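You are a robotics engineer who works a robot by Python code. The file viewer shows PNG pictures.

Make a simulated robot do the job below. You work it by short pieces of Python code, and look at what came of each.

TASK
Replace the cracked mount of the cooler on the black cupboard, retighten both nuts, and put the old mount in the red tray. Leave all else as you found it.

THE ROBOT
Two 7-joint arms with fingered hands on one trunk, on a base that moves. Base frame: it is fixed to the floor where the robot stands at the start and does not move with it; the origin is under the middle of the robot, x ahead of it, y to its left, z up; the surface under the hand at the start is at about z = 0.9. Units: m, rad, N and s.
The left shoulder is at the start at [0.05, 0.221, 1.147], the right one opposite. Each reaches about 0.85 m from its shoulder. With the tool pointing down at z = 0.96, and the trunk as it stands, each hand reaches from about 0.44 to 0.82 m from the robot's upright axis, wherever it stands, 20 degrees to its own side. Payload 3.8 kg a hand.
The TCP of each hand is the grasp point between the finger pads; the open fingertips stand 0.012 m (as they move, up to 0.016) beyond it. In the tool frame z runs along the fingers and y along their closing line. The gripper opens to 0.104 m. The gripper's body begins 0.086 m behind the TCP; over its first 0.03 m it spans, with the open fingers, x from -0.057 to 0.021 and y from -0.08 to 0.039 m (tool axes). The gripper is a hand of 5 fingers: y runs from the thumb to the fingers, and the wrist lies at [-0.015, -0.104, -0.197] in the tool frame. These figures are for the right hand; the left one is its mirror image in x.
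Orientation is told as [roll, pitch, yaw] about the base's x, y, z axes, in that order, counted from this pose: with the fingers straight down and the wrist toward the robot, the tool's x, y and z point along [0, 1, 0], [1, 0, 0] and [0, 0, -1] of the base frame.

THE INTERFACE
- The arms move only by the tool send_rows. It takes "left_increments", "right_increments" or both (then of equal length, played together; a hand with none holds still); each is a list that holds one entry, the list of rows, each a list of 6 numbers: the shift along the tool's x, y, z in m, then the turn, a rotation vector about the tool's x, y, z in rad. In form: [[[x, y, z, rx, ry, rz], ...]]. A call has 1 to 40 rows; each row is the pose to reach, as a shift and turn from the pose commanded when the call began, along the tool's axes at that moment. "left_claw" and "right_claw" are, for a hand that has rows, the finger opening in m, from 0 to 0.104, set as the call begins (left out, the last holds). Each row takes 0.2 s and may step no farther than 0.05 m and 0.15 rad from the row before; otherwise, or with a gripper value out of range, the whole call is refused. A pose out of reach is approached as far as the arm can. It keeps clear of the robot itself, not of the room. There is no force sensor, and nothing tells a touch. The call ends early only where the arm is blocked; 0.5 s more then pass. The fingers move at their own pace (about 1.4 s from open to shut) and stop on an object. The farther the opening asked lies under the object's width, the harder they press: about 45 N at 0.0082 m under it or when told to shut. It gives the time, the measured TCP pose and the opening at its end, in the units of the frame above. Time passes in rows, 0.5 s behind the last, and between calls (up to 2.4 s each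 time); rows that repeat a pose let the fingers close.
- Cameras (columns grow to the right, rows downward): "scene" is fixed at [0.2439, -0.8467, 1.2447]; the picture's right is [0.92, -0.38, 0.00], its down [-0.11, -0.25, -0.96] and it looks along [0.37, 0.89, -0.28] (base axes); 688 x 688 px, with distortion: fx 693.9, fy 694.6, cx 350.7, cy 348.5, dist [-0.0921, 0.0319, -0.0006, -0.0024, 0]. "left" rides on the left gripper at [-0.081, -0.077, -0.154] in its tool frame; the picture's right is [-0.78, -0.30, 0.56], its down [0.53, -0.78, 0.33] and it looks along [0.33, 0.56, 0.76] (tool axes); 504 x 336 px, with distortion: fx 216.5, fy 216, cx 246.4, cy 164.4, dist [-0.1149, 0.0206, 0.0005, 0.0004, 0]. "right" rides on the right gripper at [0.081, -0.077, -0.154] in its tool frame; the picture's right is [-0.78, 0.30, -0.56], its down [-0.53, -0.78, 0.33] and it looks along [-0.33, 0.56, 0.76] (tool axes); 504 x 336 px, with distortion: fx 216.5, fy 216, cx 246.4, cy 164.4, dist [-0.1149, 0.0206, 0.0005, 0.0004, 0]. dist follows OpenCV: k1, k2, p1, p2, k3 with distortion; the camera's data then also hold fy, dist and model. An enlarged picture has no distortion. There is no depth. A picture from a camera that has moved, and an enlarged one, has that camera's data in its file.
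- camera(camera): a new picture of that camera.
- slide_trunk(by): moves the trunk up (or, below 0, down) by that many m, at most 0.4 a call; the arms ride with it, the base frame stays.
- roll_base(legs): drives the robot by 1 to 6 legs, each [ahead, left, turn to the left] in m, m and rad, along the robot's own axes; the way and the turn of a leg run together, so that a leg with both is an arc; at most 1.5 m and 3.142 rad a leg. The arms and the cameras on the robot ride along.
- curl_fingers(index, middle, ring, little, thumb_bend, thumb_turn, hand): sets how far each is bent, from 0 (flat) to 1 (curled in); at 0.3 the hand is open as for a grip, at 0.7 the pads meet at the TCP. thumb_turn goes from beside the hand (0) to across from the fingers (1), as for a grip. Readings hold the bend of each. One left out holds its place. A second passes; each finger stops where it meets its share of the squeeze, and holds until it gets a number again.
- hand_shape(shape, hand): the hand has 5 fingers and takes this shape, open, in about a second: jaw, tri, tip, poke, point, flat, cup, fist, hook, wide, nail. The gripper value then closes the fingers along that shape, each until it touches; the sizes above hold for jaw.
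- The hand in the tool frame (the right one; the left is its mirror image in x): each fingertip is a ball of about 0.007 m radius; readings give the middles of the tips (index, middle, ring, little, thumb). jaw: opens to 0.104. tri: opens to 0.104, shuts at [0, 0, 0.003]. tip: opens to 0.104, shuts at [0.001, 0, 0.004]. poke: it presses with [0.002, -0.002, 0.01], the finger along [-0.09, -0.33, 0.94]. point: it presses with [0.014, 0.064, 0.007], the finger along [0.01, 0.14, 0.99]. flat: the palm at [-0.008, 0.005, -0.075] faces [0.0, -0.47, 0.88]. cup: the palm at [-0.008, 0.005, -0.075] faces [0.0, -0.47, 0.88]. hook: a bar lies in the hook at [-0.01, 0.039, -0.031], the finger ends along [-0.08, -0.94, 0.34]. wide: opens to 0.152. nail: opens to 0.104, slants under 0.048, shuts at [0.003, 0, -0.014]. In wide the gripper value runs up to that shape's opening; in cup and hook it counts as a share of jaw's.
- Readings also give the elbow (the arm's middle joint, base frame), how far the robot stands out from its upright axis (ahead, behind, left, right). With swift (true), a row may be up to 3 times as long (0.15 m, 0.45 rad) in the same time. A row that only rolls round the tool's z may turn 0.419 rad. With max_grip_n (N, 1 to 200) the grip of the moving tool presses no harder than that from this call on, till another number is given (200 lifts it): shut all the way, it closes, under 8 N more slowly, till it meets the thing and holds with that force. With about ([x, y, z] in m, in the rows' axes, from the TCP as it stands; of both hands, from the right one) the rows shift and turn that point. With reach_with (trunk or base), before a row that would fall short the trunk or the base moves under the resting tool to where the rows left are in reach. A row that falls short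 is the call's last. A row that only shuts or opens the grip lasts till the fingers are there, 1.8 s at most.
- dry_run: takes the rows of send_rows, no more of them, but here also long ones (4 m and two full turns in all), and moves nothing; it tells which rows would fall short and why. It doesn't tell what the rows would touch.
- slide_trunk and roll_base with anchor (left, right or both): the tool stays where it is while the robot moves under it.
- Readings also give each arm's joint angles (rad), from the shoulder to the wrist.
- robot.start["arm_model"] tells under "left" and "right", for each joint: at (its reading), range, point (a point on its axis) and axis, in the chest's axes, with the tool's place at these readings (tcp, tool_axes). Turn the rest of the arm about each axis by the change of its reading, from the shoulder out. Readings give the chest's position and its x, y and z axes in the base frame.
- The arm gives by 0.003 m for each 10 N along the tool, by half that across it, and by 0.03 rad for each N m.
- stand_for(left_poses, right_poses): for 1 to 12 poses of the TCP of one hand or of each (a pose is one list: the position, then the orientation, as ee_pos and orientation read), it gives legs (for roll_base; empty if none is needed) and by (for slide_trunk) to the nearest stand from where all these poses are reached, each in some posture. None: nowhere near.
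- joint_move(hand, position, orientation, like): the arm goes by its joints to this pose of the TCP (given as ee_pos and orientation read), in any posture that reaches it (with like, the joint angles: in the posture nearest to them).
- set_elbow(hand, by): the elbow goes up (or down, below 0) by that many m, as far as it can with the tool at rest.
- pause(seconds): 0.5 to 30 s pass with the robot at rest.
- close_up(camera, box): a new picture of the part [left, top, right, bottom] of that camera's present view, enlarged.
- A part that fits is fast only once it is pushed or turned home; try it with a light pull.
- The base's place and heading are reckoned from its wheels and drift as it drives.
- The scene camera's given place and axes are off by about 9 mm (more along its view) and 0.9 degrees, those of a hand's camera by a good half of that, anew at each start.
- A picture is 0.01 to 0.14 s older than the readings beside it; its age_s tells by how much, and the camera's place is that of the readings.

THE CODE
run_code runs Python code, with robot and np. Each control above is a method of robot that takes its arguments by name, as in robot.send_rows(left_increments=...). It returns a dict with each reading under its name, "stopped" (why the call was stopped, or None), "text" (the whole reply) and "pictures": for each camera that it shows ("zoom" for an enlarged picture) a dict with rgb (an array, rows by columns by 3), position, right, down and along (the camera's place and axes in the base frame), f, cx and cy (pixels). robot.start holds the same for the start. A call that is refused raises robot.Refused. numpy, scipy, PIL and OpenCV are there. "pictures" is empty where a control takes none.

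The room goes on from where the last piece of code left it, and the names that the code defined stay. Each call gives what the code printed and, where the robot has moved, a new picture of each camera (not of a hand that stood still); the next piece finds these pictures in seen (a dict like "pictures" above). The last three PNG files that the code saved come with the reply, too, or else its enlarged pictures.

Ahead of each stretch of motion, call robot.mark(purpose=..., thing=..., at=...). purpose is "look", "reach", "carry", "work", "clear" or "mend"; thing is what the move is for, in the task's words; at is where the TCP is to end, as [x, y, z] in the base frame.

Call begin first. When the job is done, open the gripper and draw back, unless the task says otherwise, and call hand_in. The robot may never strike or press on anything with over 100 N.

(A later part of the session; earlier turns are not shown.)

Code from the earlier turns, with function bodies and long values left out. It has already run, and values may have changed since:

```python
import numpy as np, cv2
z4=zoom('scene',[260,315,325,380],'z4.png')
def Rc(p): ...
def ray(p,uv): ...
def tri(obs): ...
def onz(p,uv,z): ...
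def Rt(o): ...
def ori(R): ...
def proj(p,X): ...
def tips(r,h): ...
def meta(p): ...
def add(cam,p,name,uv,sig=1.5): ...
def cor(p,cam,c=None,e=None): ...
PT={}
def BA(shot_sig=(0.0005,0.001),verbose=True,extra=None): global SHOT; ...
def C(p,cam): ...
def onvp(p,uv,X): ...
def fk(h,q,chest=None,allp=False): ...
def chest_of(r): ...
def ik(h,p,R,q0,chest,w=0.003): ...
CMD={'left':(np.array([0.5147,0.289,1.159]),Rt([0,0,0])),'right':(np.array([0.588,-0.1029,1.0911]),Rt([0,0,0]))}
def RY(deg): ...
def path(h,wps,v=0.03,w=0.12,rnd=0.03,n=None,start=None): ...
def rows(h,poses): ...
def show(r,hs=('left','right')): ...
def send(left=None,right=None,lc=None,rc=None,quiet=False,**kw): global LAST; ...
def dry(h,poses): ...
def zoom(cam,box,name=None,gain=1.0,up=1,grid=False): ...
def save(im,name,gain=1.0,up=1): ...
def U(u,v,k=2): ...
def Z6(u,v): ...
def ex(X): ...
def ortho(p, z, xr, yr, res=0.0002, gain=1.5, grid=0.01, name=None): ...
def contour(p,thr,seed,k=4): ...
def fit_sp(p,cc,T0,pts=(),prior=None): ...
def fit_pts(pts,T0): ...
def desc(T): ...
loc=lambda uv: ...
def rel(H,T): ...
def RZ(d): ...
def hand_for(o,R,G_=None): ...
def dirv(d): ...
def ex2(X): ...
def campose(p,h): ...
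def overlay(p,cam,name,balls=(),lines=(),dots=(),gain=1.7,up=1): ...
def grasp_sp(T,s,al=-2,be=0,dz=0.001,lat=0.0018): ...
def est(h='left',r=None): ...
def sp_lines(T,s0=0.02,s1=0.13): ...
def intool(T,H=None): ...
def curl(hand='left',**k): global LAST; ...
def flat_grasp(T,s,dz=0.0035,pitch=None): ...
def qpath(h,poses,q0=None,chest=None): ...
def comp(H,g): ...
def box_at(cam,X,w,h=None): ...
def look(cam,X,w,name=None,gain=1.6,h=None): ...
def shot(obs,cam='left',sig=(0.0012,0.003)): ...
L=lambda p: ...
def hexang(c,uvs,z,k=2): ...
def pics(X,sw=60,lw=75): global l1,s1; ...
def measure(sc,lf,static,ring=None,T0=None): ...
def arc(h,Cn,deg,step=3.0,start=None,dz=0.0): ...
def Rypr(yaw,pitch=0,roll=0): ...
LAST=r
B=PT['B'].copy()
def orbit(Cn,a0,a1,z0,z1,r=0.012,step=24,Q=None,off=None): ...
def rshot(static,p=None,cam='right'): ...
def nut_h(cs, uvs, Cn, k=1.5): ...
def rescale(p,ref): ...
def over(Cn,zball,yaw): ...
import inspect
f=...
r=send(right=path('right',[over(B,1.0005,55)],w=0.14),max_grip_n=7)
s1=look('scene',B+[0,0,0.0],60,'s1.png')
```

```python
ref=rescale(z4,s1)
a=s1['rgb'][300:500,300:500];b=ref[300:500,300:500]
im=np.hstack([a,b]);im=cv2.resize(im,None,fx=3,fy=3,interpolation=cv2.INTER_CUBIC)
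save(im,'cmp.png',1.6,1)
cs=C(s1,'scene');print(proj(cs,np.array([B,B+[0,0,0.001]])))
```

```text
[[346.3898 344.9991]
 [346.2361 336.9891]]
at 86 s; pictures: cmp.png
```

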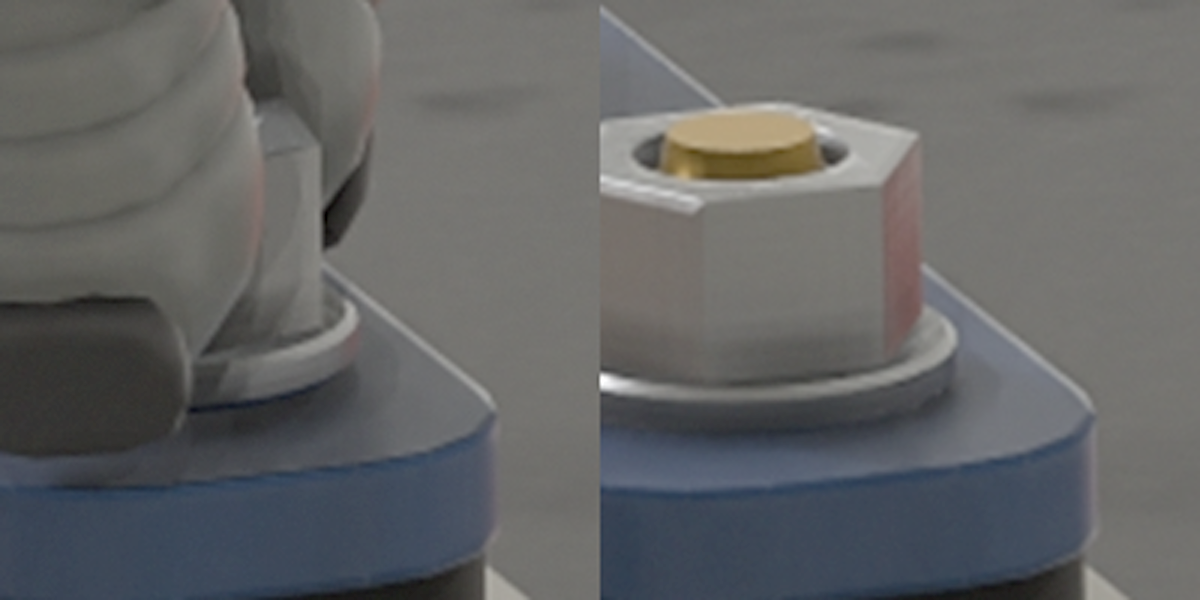

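```python
def back(Cn,z,yaw,w=0.14,op=0.021):
    ps=path('right',[over(Cn,z,yaw)],w=w)
    return send(right=[CMD['right']]+ps,rc=op,quiet=True)
def turn(Cn,z,yaw,w=0.14,f=7):
    ps=path('right',[over(Cn,z,yaw)],w=w)
    r=send(right=[CMD['right']]+ps,rc=0.0,max_grip_n=f,quiet=True)
    print('t',r['t'],'yaw',round(np.degrees(r['right_orientation'][2]),1),'pos',r['right_ee_pos'],'w',r['right_grip_width'],'tips',r['right_fingertips'][0],r['right_fingertips'][4]);return r
r=back(B,0.9998,-65);print(r['t'],r['right_ee_pos'],r['right_orientation'],r['right_joint angles'],r['right_fingertips'])
s1=look('scene',B+[0,0,0.0],60,'s1.png');l1=look('right',B,120,'l1.png')
```

```text
91.0 [0.5397, 0.0125, 1.004] [0.0, 0.001, -1.132] [2.037, -0.009, -1.826, 1.23, -1.667, 1.88, -0.883] [[0.0001, 0.0168, 0.0039], [-0.0092, -0.0038, -0.0471], [-0.0251, -0.0067, -0.0546], [-0.0371, -0.0086, -0.0621], [-0.0009, -0.0192, 0.0023]]
at 91 s; pictures: scene, right, s1.png, l1.png
```

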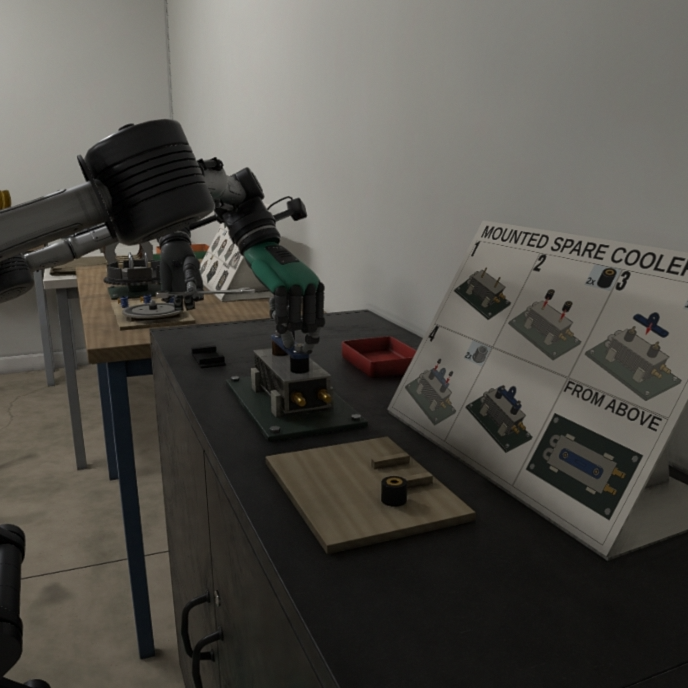

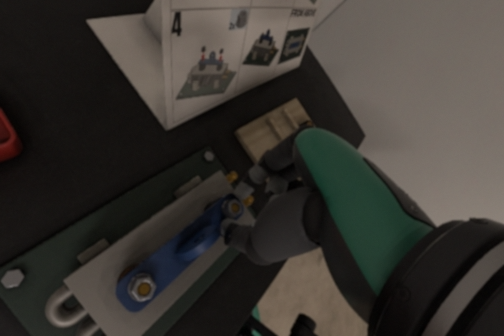

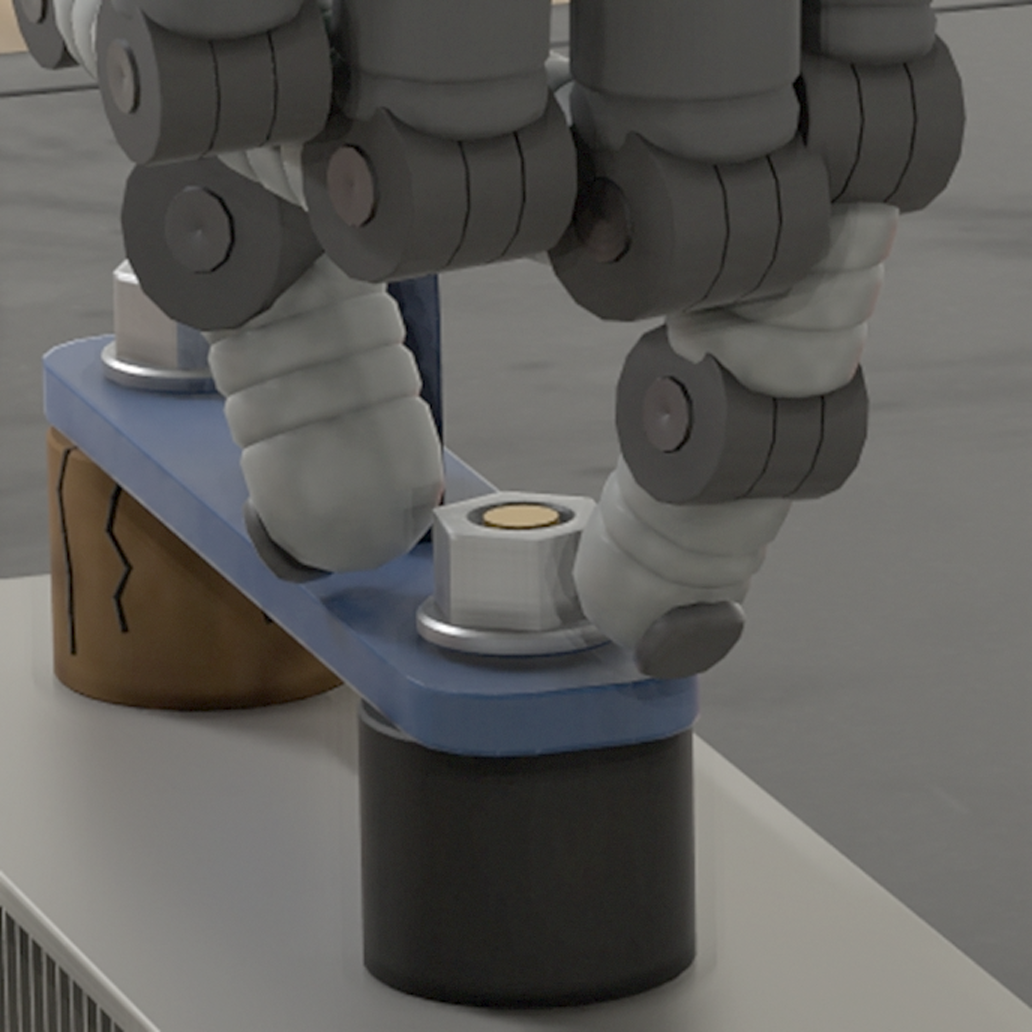

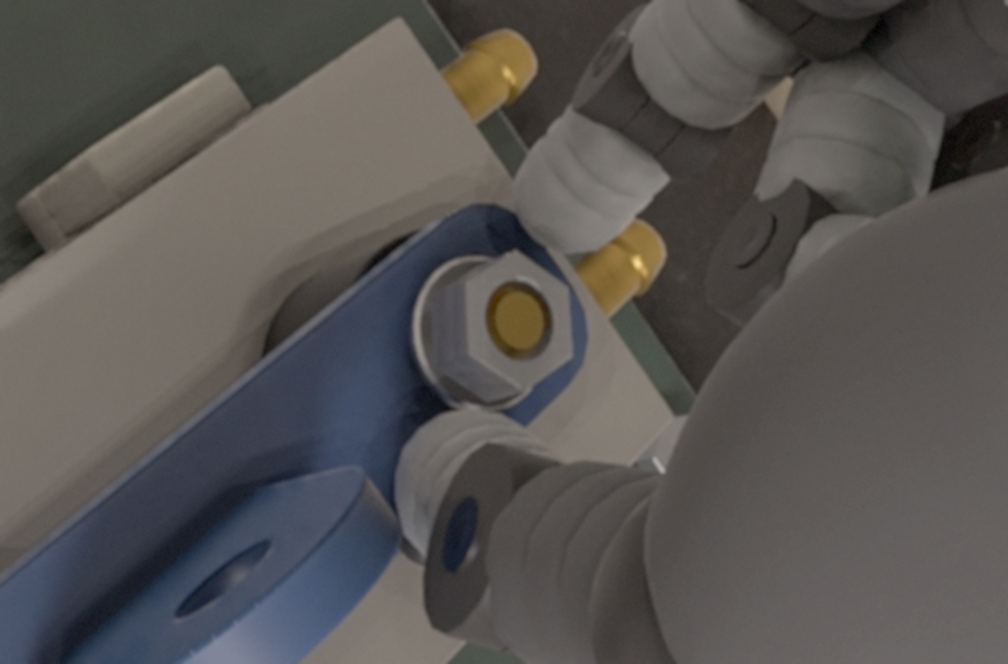

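```python
nut_h(C(s1,'scene'),[(434,510),(447,533),(537,541),(503,492),(588,497)],B)
r=turn(B,1.0018,55)
s1=look('scene',B+[0,0,0.0],60,'s1.png');l1=look('right',B,120,'l1.png')
```

```text
hex top 0.16 mm over the stud top, angle 21.4, rms 1.3
t 95.7 yaw 55.3 pos [0.5406, 0.0136, 1.0102] w 0.0064 tips [0.0013, 0.0058, 0.0022] [0.0002, -0.007, 0.0012]
at 96 s; pictures: scene, right, s1.png, l1.png
```

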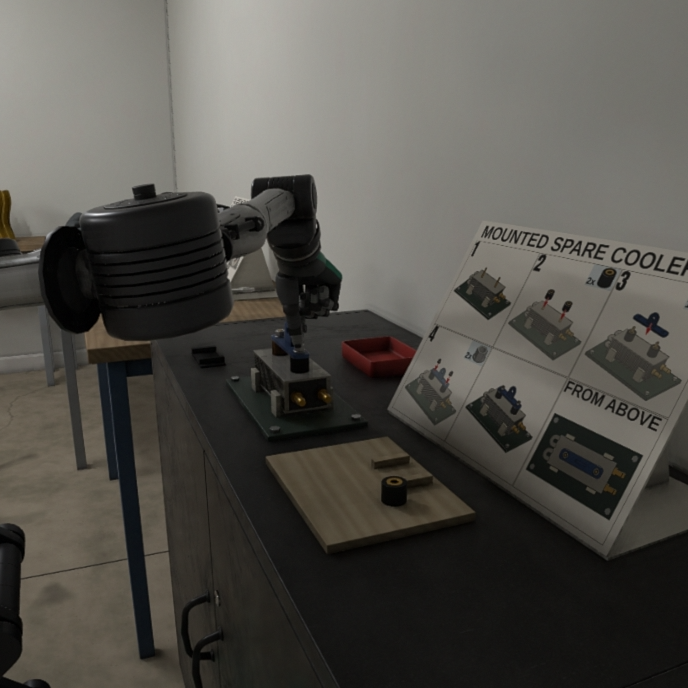

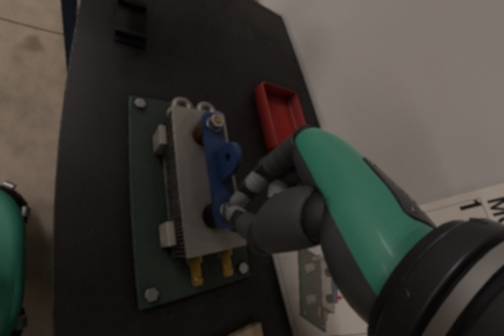

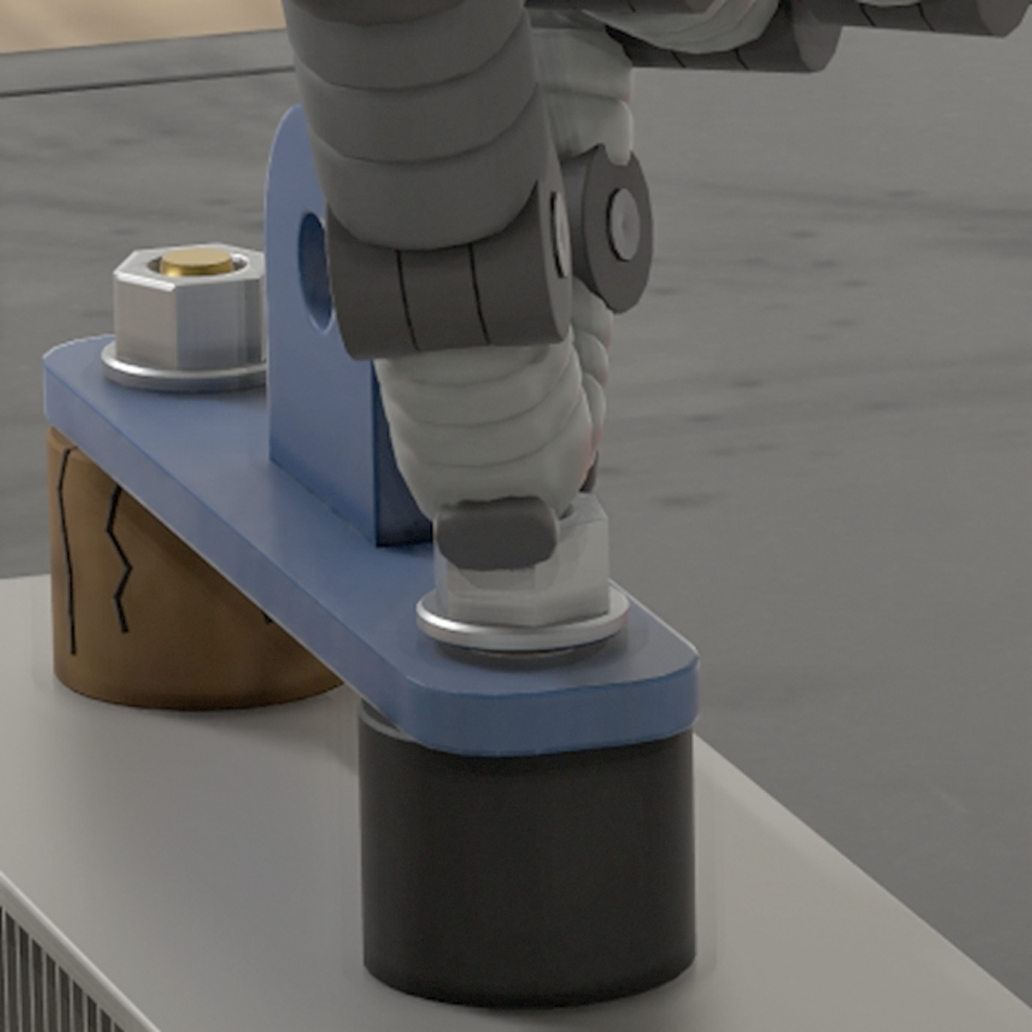

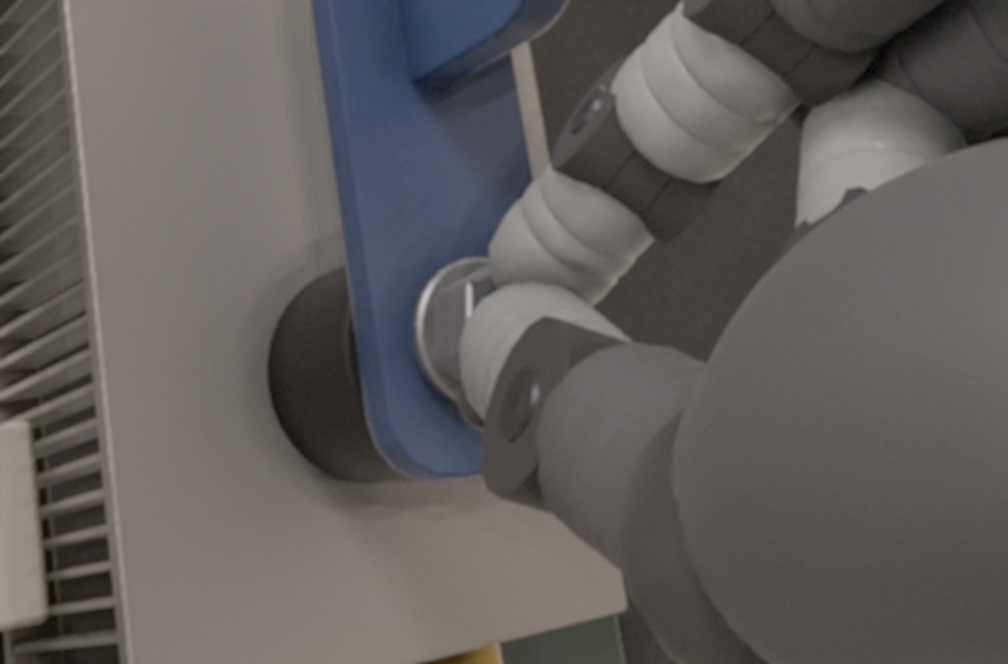

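```python
ps=path('right',[over(B,1.0003,-66)],w=0.14)
r=send(right=[CMD['right']]+ps,rc=0.021,quiet=True)
print(r['t'],r['right_ee_pos'],r['right_fingertips'])
s1=look('scene',B+[0,0,0.0],60,'s1.png');l1=look('right',B,120,'l1.png')
```

```text
100.4 [0.5401, 0.0118, 1.0044] [[0.0004, 0.0174, 0.0035], [-0.0086, -0.0028, -0.0462], [-0.025, -0.0068, -0.0559], [-0.0351, -0.0092, -0.0623], [-0.0002, -0.0185, 0.0028]]
at 100 s; pictures: scene, right, s1.png, l1.png
```

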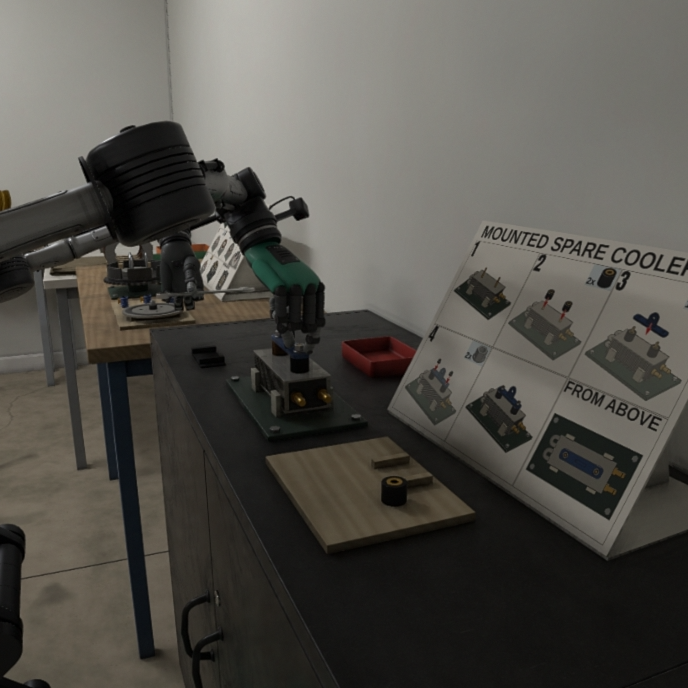

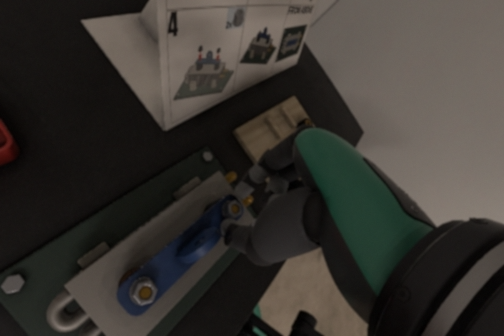

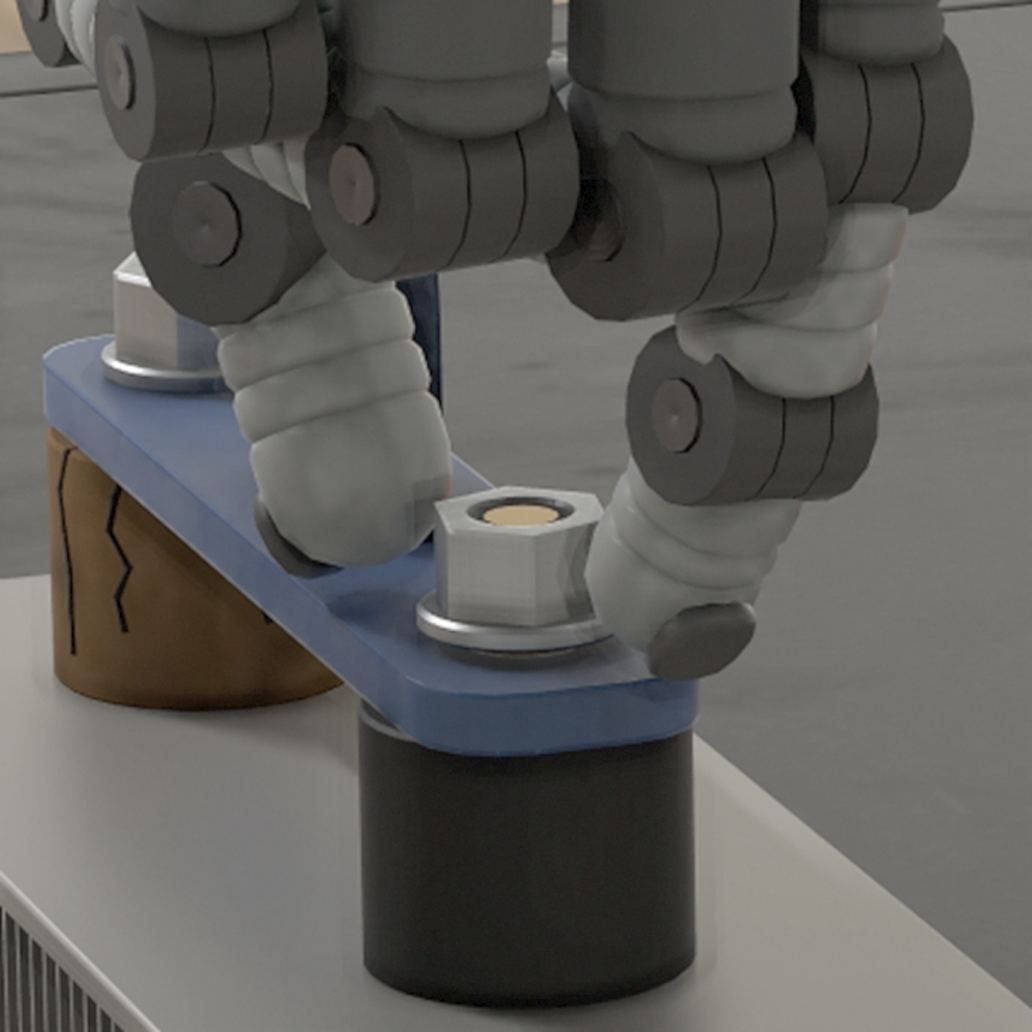

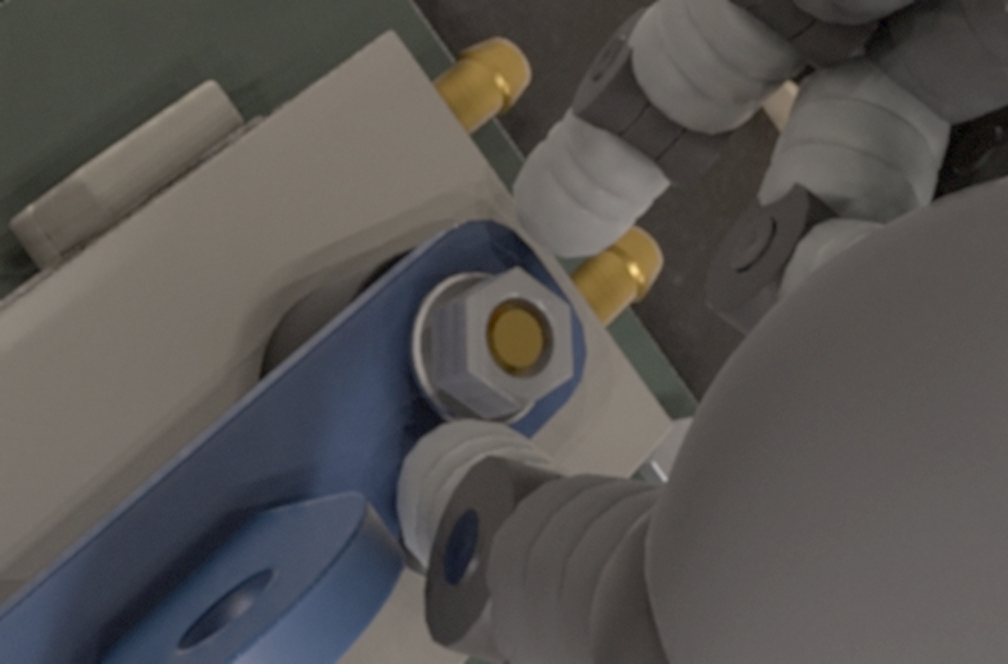

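```python
def top_row(p,c0=330,c1=365,r0=230,r1=360):
    g=p['rgb'][r0:r1,c0:c1].astype(float).mean(2).mean(1)
    d=np.diff(cv2.GaussianBlur(g.reshape(-1,1),(1,5),1).ravel())
    i=np.argmax(d>0.6*d.max());
    while i+1<len(d) and d[i+1]>d[i]: i+=1
    off=0.5*(d[i-1]-d[i+1])/(d[i-1]-2*d[i]+d[i+1]);return r0+i+off+.5
row0=top_row(s1);print(row0*1.5)
HT=0.58e-3;crops=[s1['rgb'][260:460,250:450]]
def spin(n):
    global HT,s1
    for k in range(n):
        z=B[2]+HT-0.0018
        r=turn(B,z+0.0002,54)
        back(B,z+0.0004,-66)
        s1=look('scene',B,60);h=0.58e-3+(row0-top_row(s1))/8.01e3
        print('height',round(h*1e3,2));crops.append(s1['rgb'][260:460,250:450])
        d=h-HT;HT=h
        if not 0.00025<d<0.0006: break
spin(3)
save(np.hstack(crops),'m.png',1.6,1.5)
```

```text
486.75353801638425
t 105.2 yaw 54.0 pos [0.5422, 0.014, 1.0046] w 0.0055 tips [0.001, 0.0118, 0.0046] [-0.001, -0.0125, 0.0036]
height 0.99
t 114.4 yaw 54.0 pos [0.5424, 0.013, 1.0048] w 0.0095 tips [0.0008, 0.0111, 0.0034] [0.0013, -0.0121, 0.0014]
height 1.41
t 123.9 yaw 54.0 pos [0.5426, 0.0134, 1.006] w 0.0076 tips [0.0004, 0.0113, 0.0044] [0.0006, -0.0127, 0.0024]
height 1.82
at 129 s; pictures: scene, m.png
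```

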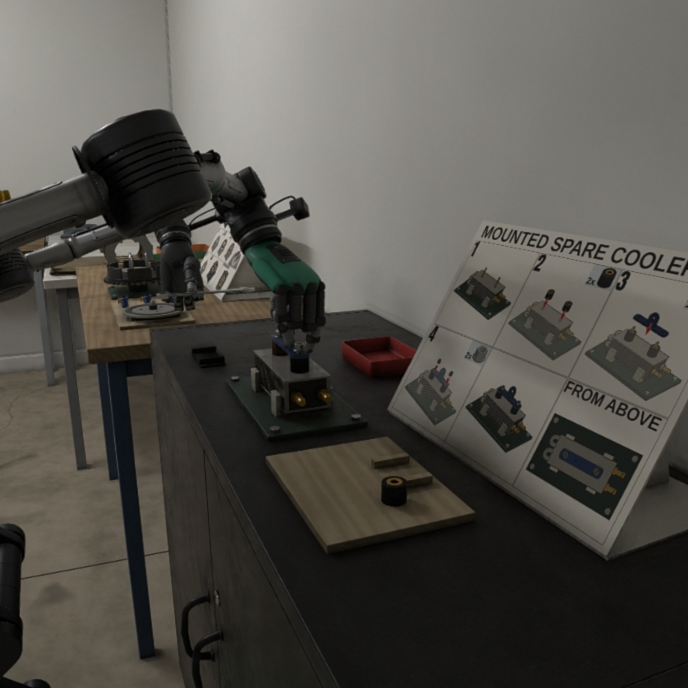

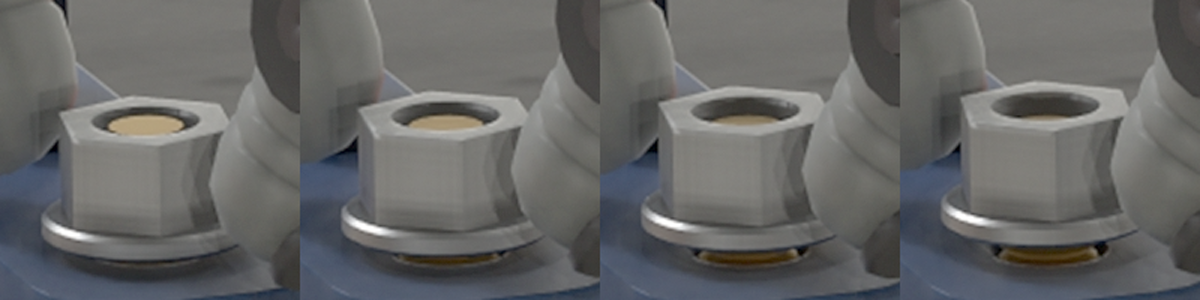

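```python
def roll(yaw,w=0.24,start=None):
    p,Q=start or CMD['right'];return path('right',[(p,RY(yaw))],w=w,start=(p,Q))
def stroke(Cn,z,y_open,y_shut,w=0.24):
    """from the open pose: pinch, roll to y_shut; open, roll back to y_open at height z"""
    r=send(right=[CMD['right']]+roll(y_shut,w),rc=0.0,max_grip_n=7,quiet=True)
    print('t',r['t'],'yaw',round(np.degrees(r['right_orientation'][2]),1),'z',r['right_ee_pos'][2],'tips',r['right_fingertips'][0],r['right_fingertips'][4],end=' ')
    st=over(Cn,z,y_shut)
    send(right=[st]+roll(y_open,w,st),rc=0.021,quiet=True)
def spin(n):
    global HT,s1
    for k in range(n):
        stroke(B,B[2]+HT-0.0016,-66,54)
        s1=look('scene',B,60);h=0.58e-3+(row0-top_row(s1))/8.01e3
        print('height',round(h*1e3,2));crops.append(s1['rgb'][240:460,250:450])
        d=h-HT;HT=h
        if not 0.00025<d<0.0006: break
crops=[]
spin(4)
save(np.hstack(crops),'m.png',1.6,1.5)
```

```text
t 132.3 yaw 54.0 z 1.0062 tips [0.0008, 0.0111, 0.0037] [-0.0002, -0.0118, 0.0029] height -0.81
at 136 s; pictures: scene, m.png
```

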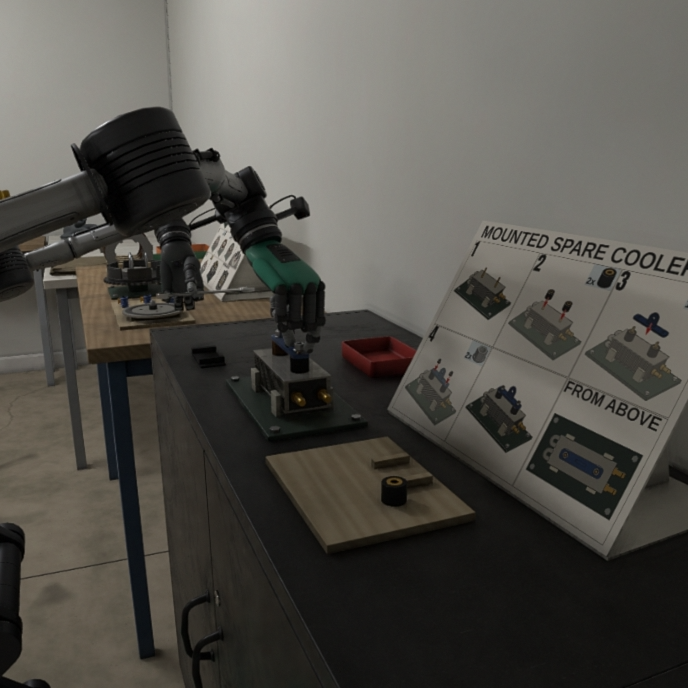

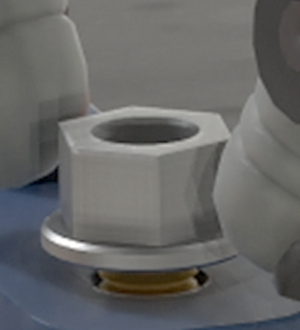

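```python
def top_row(p,c0=330,c1=365,r0=230,r1=360):
    g=p['rgb'][r0:r1,c0:c1].astype(float).mean(2).mean(1)
    d=np.diff(cv2.GaussianBlur(g.reshape(-1,1),(1,5),1).ravel())
    i=np.argmax(d>2.5)
    while i+1<len(d) and d[i+1]>d[i]: i+=1
    off=0.5*(d[i-1]-d[i+1])/(d[i-1]-2*d[i]+d[i+1]);return r0+i+off+.5
HT=0.58e-3+(row0-top_row(s1))/8.01e3;print(HT)
if 0.0021<HT<0.0024:
    crops=[];spin(4);save(np.hstack(crops),'m.png',1.6,1.5)
```

```text
0.002232128974040417
t 139.4 yaw 54.3 z 1.0067 tips [0.0013, 0.0106, 0.0039] [-0.0006, -0.012, 0.0032] height 2.64
t 146.7 yaw 54.1 z 1.0078 tips [0.0015, 0.0109, 0.0052] [0.0012, -0.012, 0.003] height 3.06
t 154.0 yaw 54.1 z 1.007 tips [0.0012, 0.0122, 0.0038] [-0.0002, -0.0113, 0.0029] height 3.47
t 161.2 yaw 54.1 z 1.0082 tips [0.0008, 0.0108, 0.0035] [0.001, -0.012, 0.0021] height 3.89
at 165 s; pictures: scene, right, m.png
```

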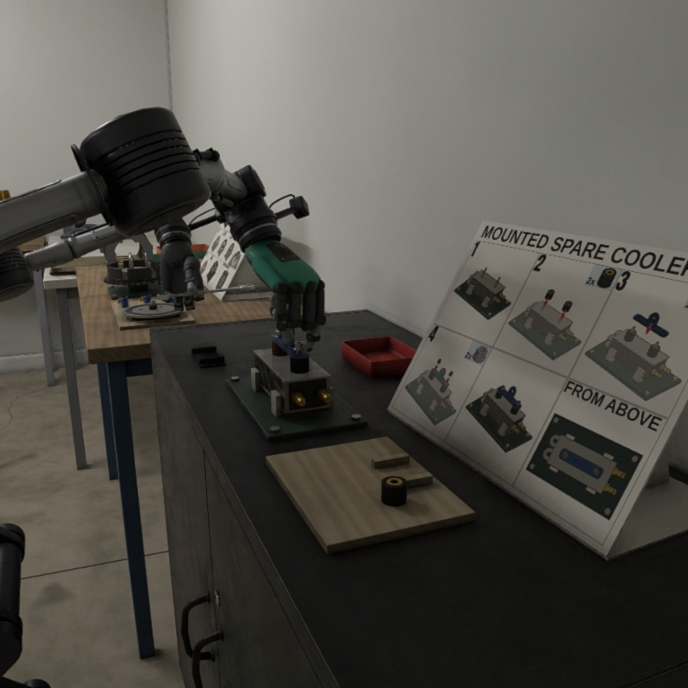

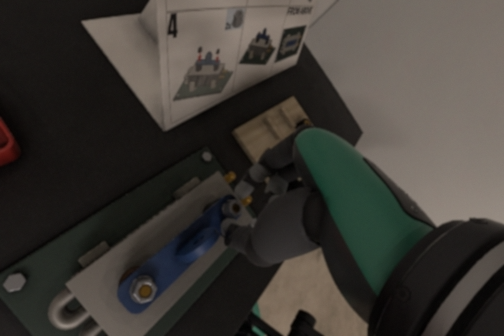

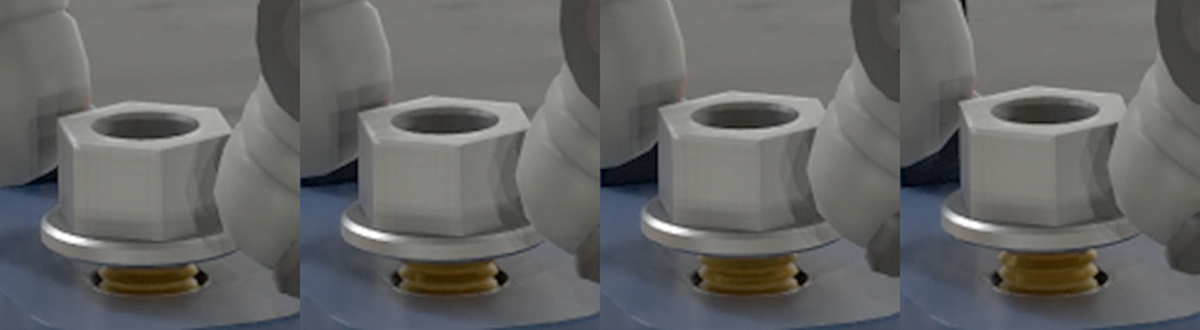

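```python
import time;t0=time.time()
def spin(n,dz=0.002):
    global HT,s1
    for k in range(n):
        stroke(B,B[2]+HT+0.0004-dz,-66,54)
        s1=look('scene',B,60);h=0.58e-3+(row0-top_row(s1))/8.01e3
        print('height',round(h*1e3,2));crops.append(s1['rgb'][240:460,250:450])
        d=h-HT;HT=h
        if not 0.00025<d<0.0006: break
crops=[];spin(5,0.0024);save(np.hstack(crops),'m.png',1.6,1.5);print(time.time()-t0)
```

```text
t 168.4 yaw 54.1 z 1.0085 tips [0.0006, 0.012, 0.0031] [-0.0002, -0.0124, 0.0024] height 4.16
t 175.5 yaw 54.1 z 1.0085 tips [0.0014, 0.0114, 0.0036] [0.0009, -0.0117, 0.0032] height 4.12
31.89049005508423
at 179 s; pictures: scene, right, m.png
```

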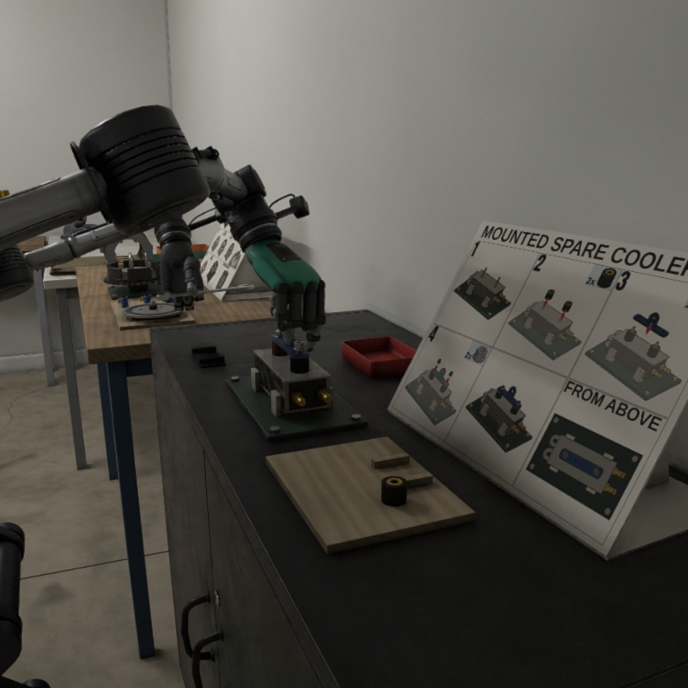

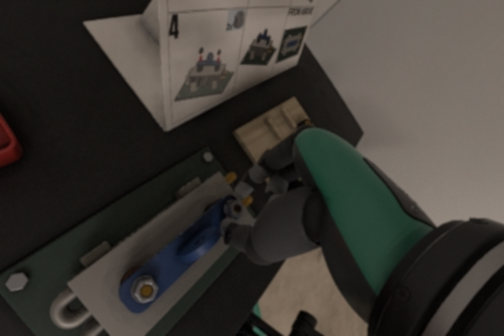

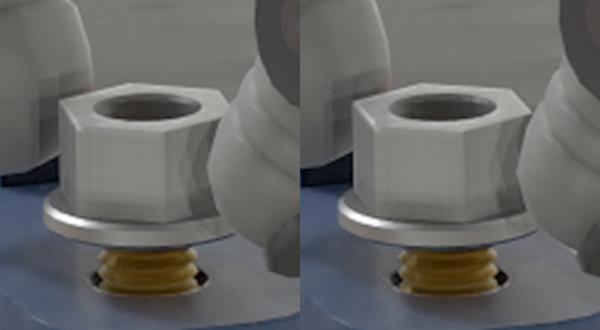

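```python
print({k:np.round(v,4) for k,v in PT.items()})
s2=look('scene',np.array([0.555,-0.235,0.92]),110,'s2.png')
```

```text
{'A': array([0.5426, 0.1031, 1.0015]), 'B': array([0.5408, 0.0131, 1.0015]), '_li0': array([0.5725, 0.2833, 1.1566]), '_lm0': array([0.5735, 0.3012, 1.1553]), '_lr0': array([0.5743, 0.3172, 1.1593]), '_lt0': array([0.4551, 0.2895, 1.1569]), '_rl0': array([ 0.6457, -0.1465,  1.11  ]), '_rm0': array([ 0.6472, -0.1142,  1.0867]), '_rr0': array([ 0.6473, -0.1313,  1.0906]), '_rt0': array([ 0.5295, -0.104 ,  1.0884]), 'bfl': array([ 0.6079, -0.1292,  0.9102]), 'bnl': array([ 0.4484, -0.1264,  0.9102]), 'fr': array([ 0.5967, -0.055 ,  0.9134]), 'new': array([ 0.5394, -0.2834,  0.9325]), 'nl': array([0.4867, 0.1711, 0.9133]), 'nr': array([ 0.4824, -0.053 ,  0.9133]), 'fl': array([0.6008, 0.1689, 0.9133]), 'sheet': array([ 0.6563, -0.0303,  0.9055]), 't_fl': array([0.7953, 0.2454, 0.9299]), 't_fr': array([0.7909, 0.1124, 0.9305]), 't_nl': array([0.7036, 0.2472, 0.9292]), 't_nr': array([0.7011, 0.1143, 0.9301]), 'c_fl': array([0.5768, 0.1372, 0.9638]), 'c_nl': array([0.5099, 0.1384, 0.9638]), 'h_1': array([0.4975, 0.2897, 0.9141]), 'h_2': array([0.4988, 0.3596, 0.9141]), 'h_b1': array([0.4542, 0.2803, 0.9028]), 'h_b2': array([0.4563, 0.3801, 0.9028]), 's_13': array([0.4748, 0.2864, 0.9183]), 's_G': array([0.4769, 0.3568, 0.9183]), 's_c1': array([0.4816, 0.2601, 0.919 ]), 's_c2': array([0.4687, 0.257 , 0.919 ]), '_li1': array([0.5007, 0.3161, 0.9145]), '_lm1': array([0.5012, 0.3336, 0.9142]), '_lr1': array([0.5015, 0.3499, 0.9187]), '_lt1': array([0.4499, 0.3228, 0.9156]), 'bfr': array([ 0.6042, -0.3382,  0.9102]), 'bnr': array([ 0.4448, -0.3354,  0.9102]), 'r1': array([ 0.5515, -0.2092,  0.9207]), 'r2': array([ 0.595 , -0.2665,  0.9207]), 'ri': array([0.5597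, 0.013 , 1.0196]), 'rt': array([0.4945, 0.0126, 1.0213])}
at 179 s; pictures: s2.png
```

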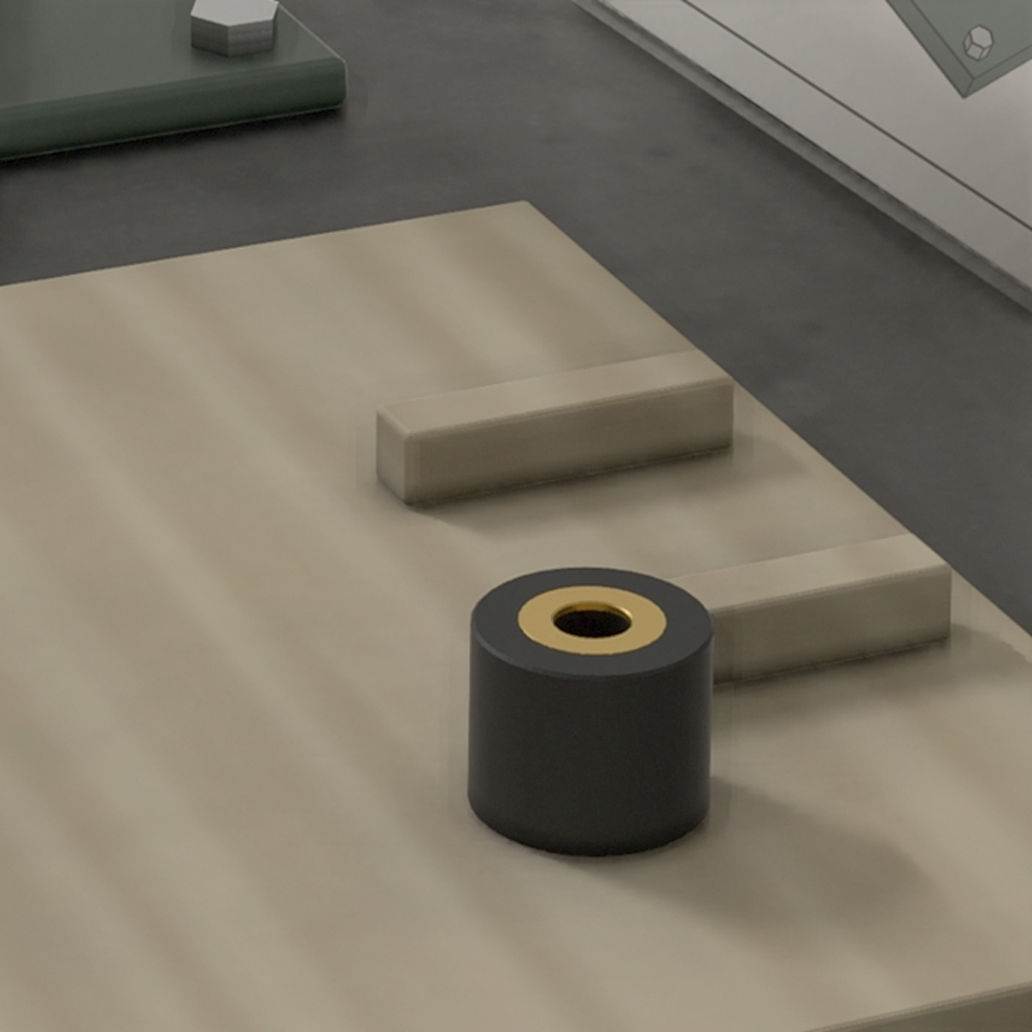

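```python
cs=C(s2,'scene')
for uv,z in [((377,411),.9202),((409,434),.9202),((733,377),.9202),((698,350),.9202),((377,476),.9102),((409,504),.9102),((732,444),.9102),((951,567),.9202),((950,637),.9102),((913,533),.9202),((527,201),.9102)]:
    print(uv,np.round(onz(cs,U(*uv,1.5),z),4))
N1=np.array([0.586,-0.2045,0.9202]);N2=np.array([0.562,-0.204,0.9202])
zb=CMD['right'][0][2]-0.0045;print(zb,HT)
ps=path('right',[over(B,zb+0.02,-66),over(B+[0.01,-0.04,0],zb+0.025,-66),over(N1,0.955,-66),over(N1,0.927,-66)],v=0.035)
dry('right',ps);print(len(ps))
```

```text
(377, 411) [ 0.5516 -0.2013  0.9202]
(409, 434) [ 0.5524 -0.2088  0.9202]
(733, 377) [ 0.5966 -0.2097  0.9202]
(698, 350) [ 0.5963 -0.2009  0.9202]
(377, 476) [ 0.5528 -0.199   0.9102]
(409, 504) [ 0.5531 -0.2077  0.9102]
(732, 444) [ 0.5976 -0.2081  0.9102]
(951, 567) [ 0.5953 -0.2662  0.9202]
(950, 637) [ 0.5965 -0.2646  0.9102]
(913, 533) [ 0.5956 -0.2567  0.9202]
(527, 201) [ 0.6079 -0.1291  0.9102]
1.0036204035763092 0.0041172365249776575
every row is in reach
right fingertips at the last pose, as now bent (base frame): [[0.594, -0.221, 0.927], [0.577, -0.205, 0.978], [0.561, -0.209, 0.987], [0.549, -0.212, 0.993], [0.579, -0.188, 0.928]]
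10
at 179 s; pictures: scene
```

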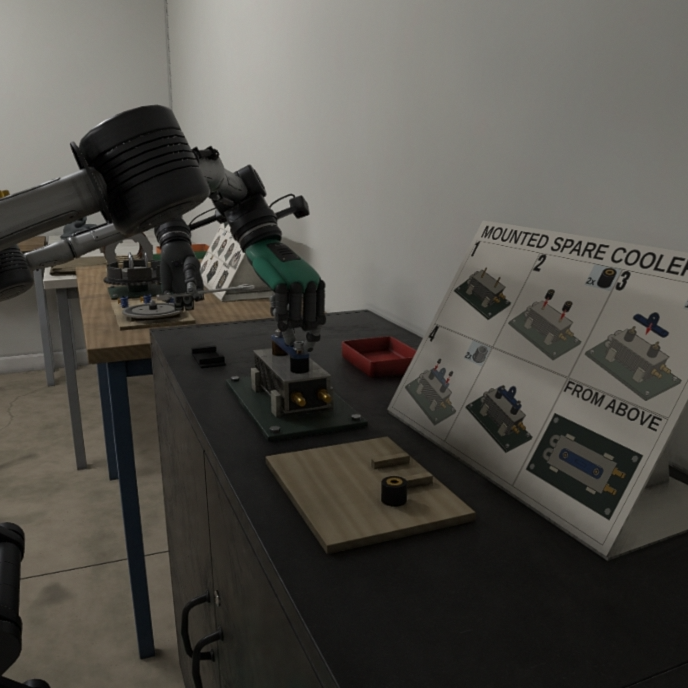

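```python
robot.mark(purpose='carry',thing='right nut, off its stud to the board',at=list(over(N1,0.9275,-66)[0]))
r=send(right=[CMD['right']]+[over(B,zb+d,-66) for d in (0.001,0.003,0.007,0.012,0.016)],rc=0.0,max_grip_n=6)
print(r['right_fingertips'])
s1=look('scene',B+[0,0,0.012],60,'s1.png');l1=look('right',B+[0,0,0.018],120,'l1.png')
```

```text
t=181.6 right pos [0.5402 0.014  1.0252] dev mm [-2.   0.7  1.1] ori [  0.1   0.1 -65.9] dev mrad [ 2. -0.  2.] w 0.0083 q [2.082, -0.026, -1.85, 1.197, -1.607, 1.878, -0.895]
[[0.0008, 0.0096, 0.0043], [-0.0087, -0.0021, -0.0584], [-0.0258, -0.0054, -0.0642], [-0.0366, -0.0067, -0.0704], [-0.0001, -0.0136, 0.0032]]
at 182 s; pictures: scene, right, s1.png, l1.png
```

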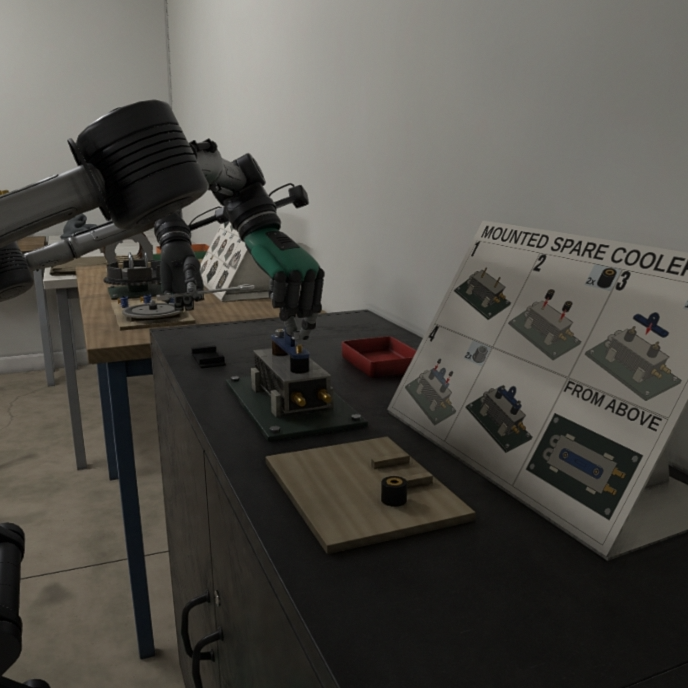

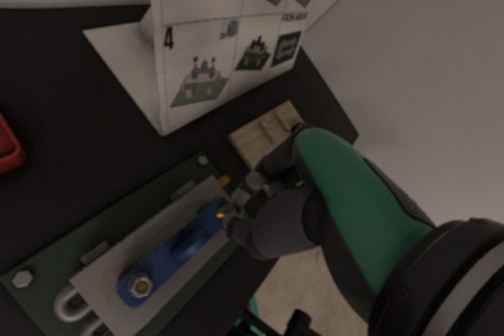

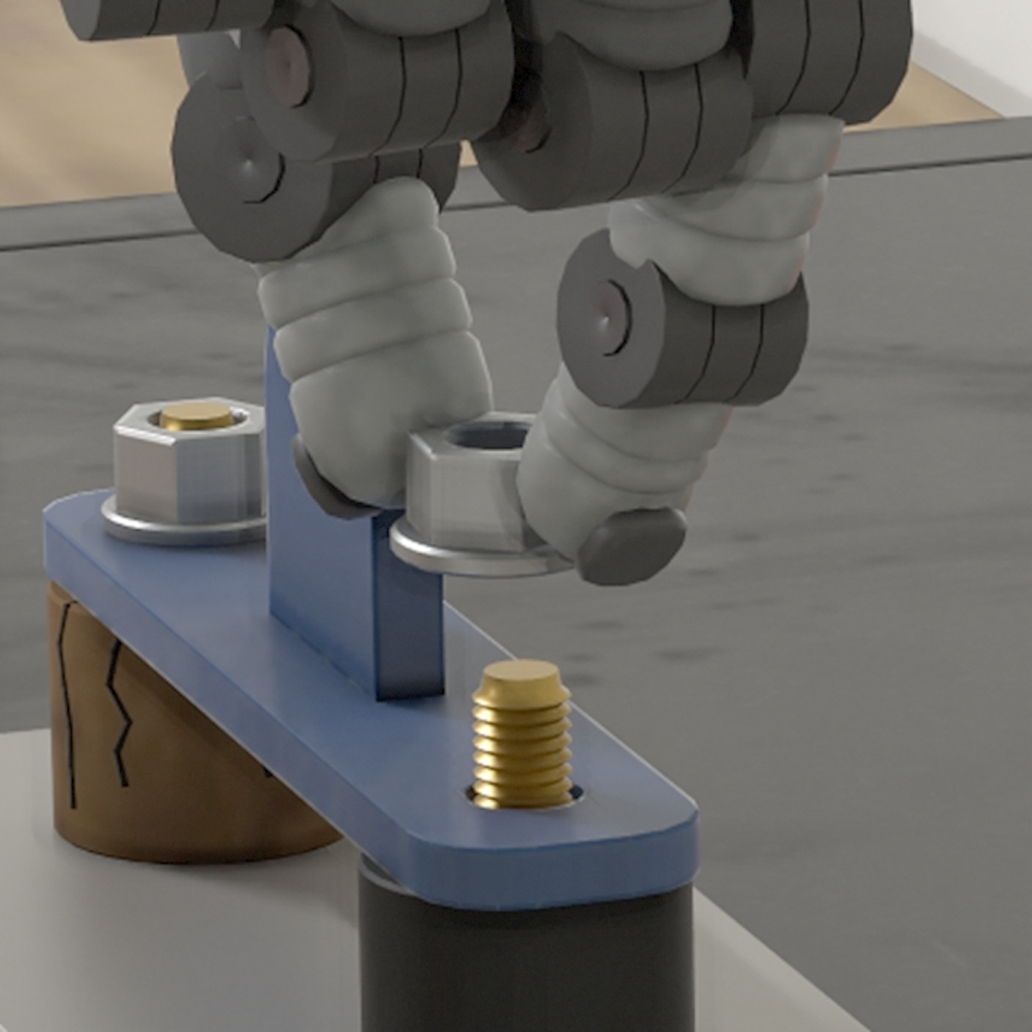

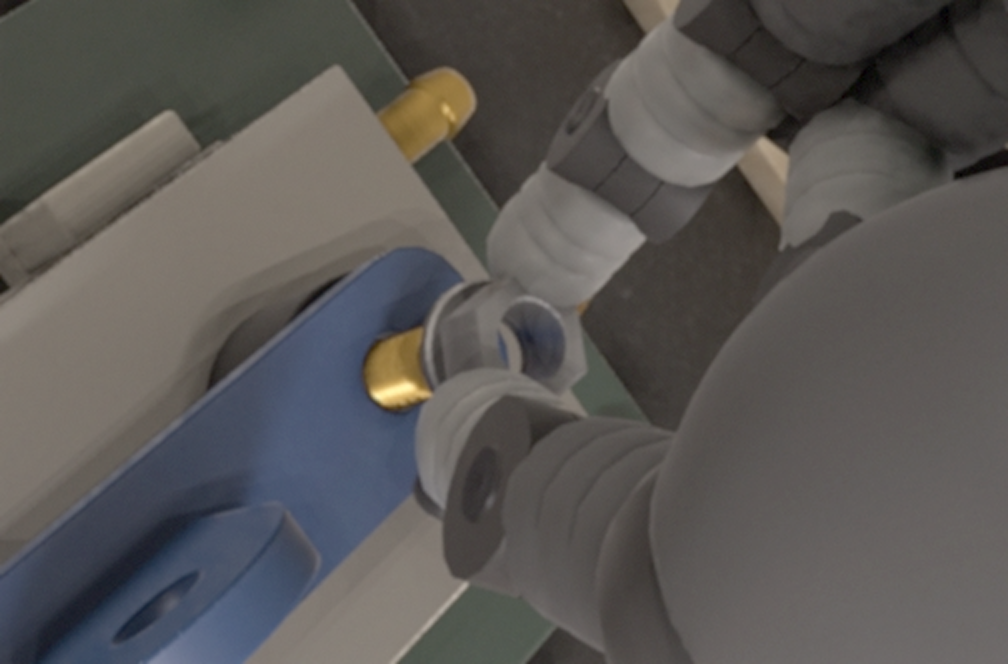

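```python
N1=np.array([0.586,-0.205,0.9207]);N2=np.array([0.562,-0.2045,0.9207])
off=np.array([-0.0012,0.0018,0])
ps=path('right',[over(B+[0.006,-0.04,0],zb+0.018,-66),over(N1-off,0.965,-66),over(N1-off,0.9207+0.0076+0.006,-66)],v=0.035,rnd=0.03)
r=send(right=ps)
print(r['right_fingertips'])
s1=look('scene',N1+[-0.005,0,0.008],70,'s1.png');l1=look('right',N1+[0,0,0.008],150,'l1.png')
```

```text
t=184.0 right pos [ 0.5876 -0.2092  0.9386] dev mm [-1.  -2.6 -0.2] ori [  0.1   0.1 -65.9] dev mrad [ 2. -0.  2.] w 0.0099 q [2.061, 0.517, -2.087, 1.515, -1.805, 1.58, -1.037]
[[0.0006, 0.0105, 0.0044], [-0.0087, -0.0021, -0.0584], [-0.0259, -0.0047, -0.0661], [-0.0366, -0.0067, -0.0704], [0.0009, -0.0129, 0.002]]
at 184 s; pictures: scene, right, s1.png, l1.png
```

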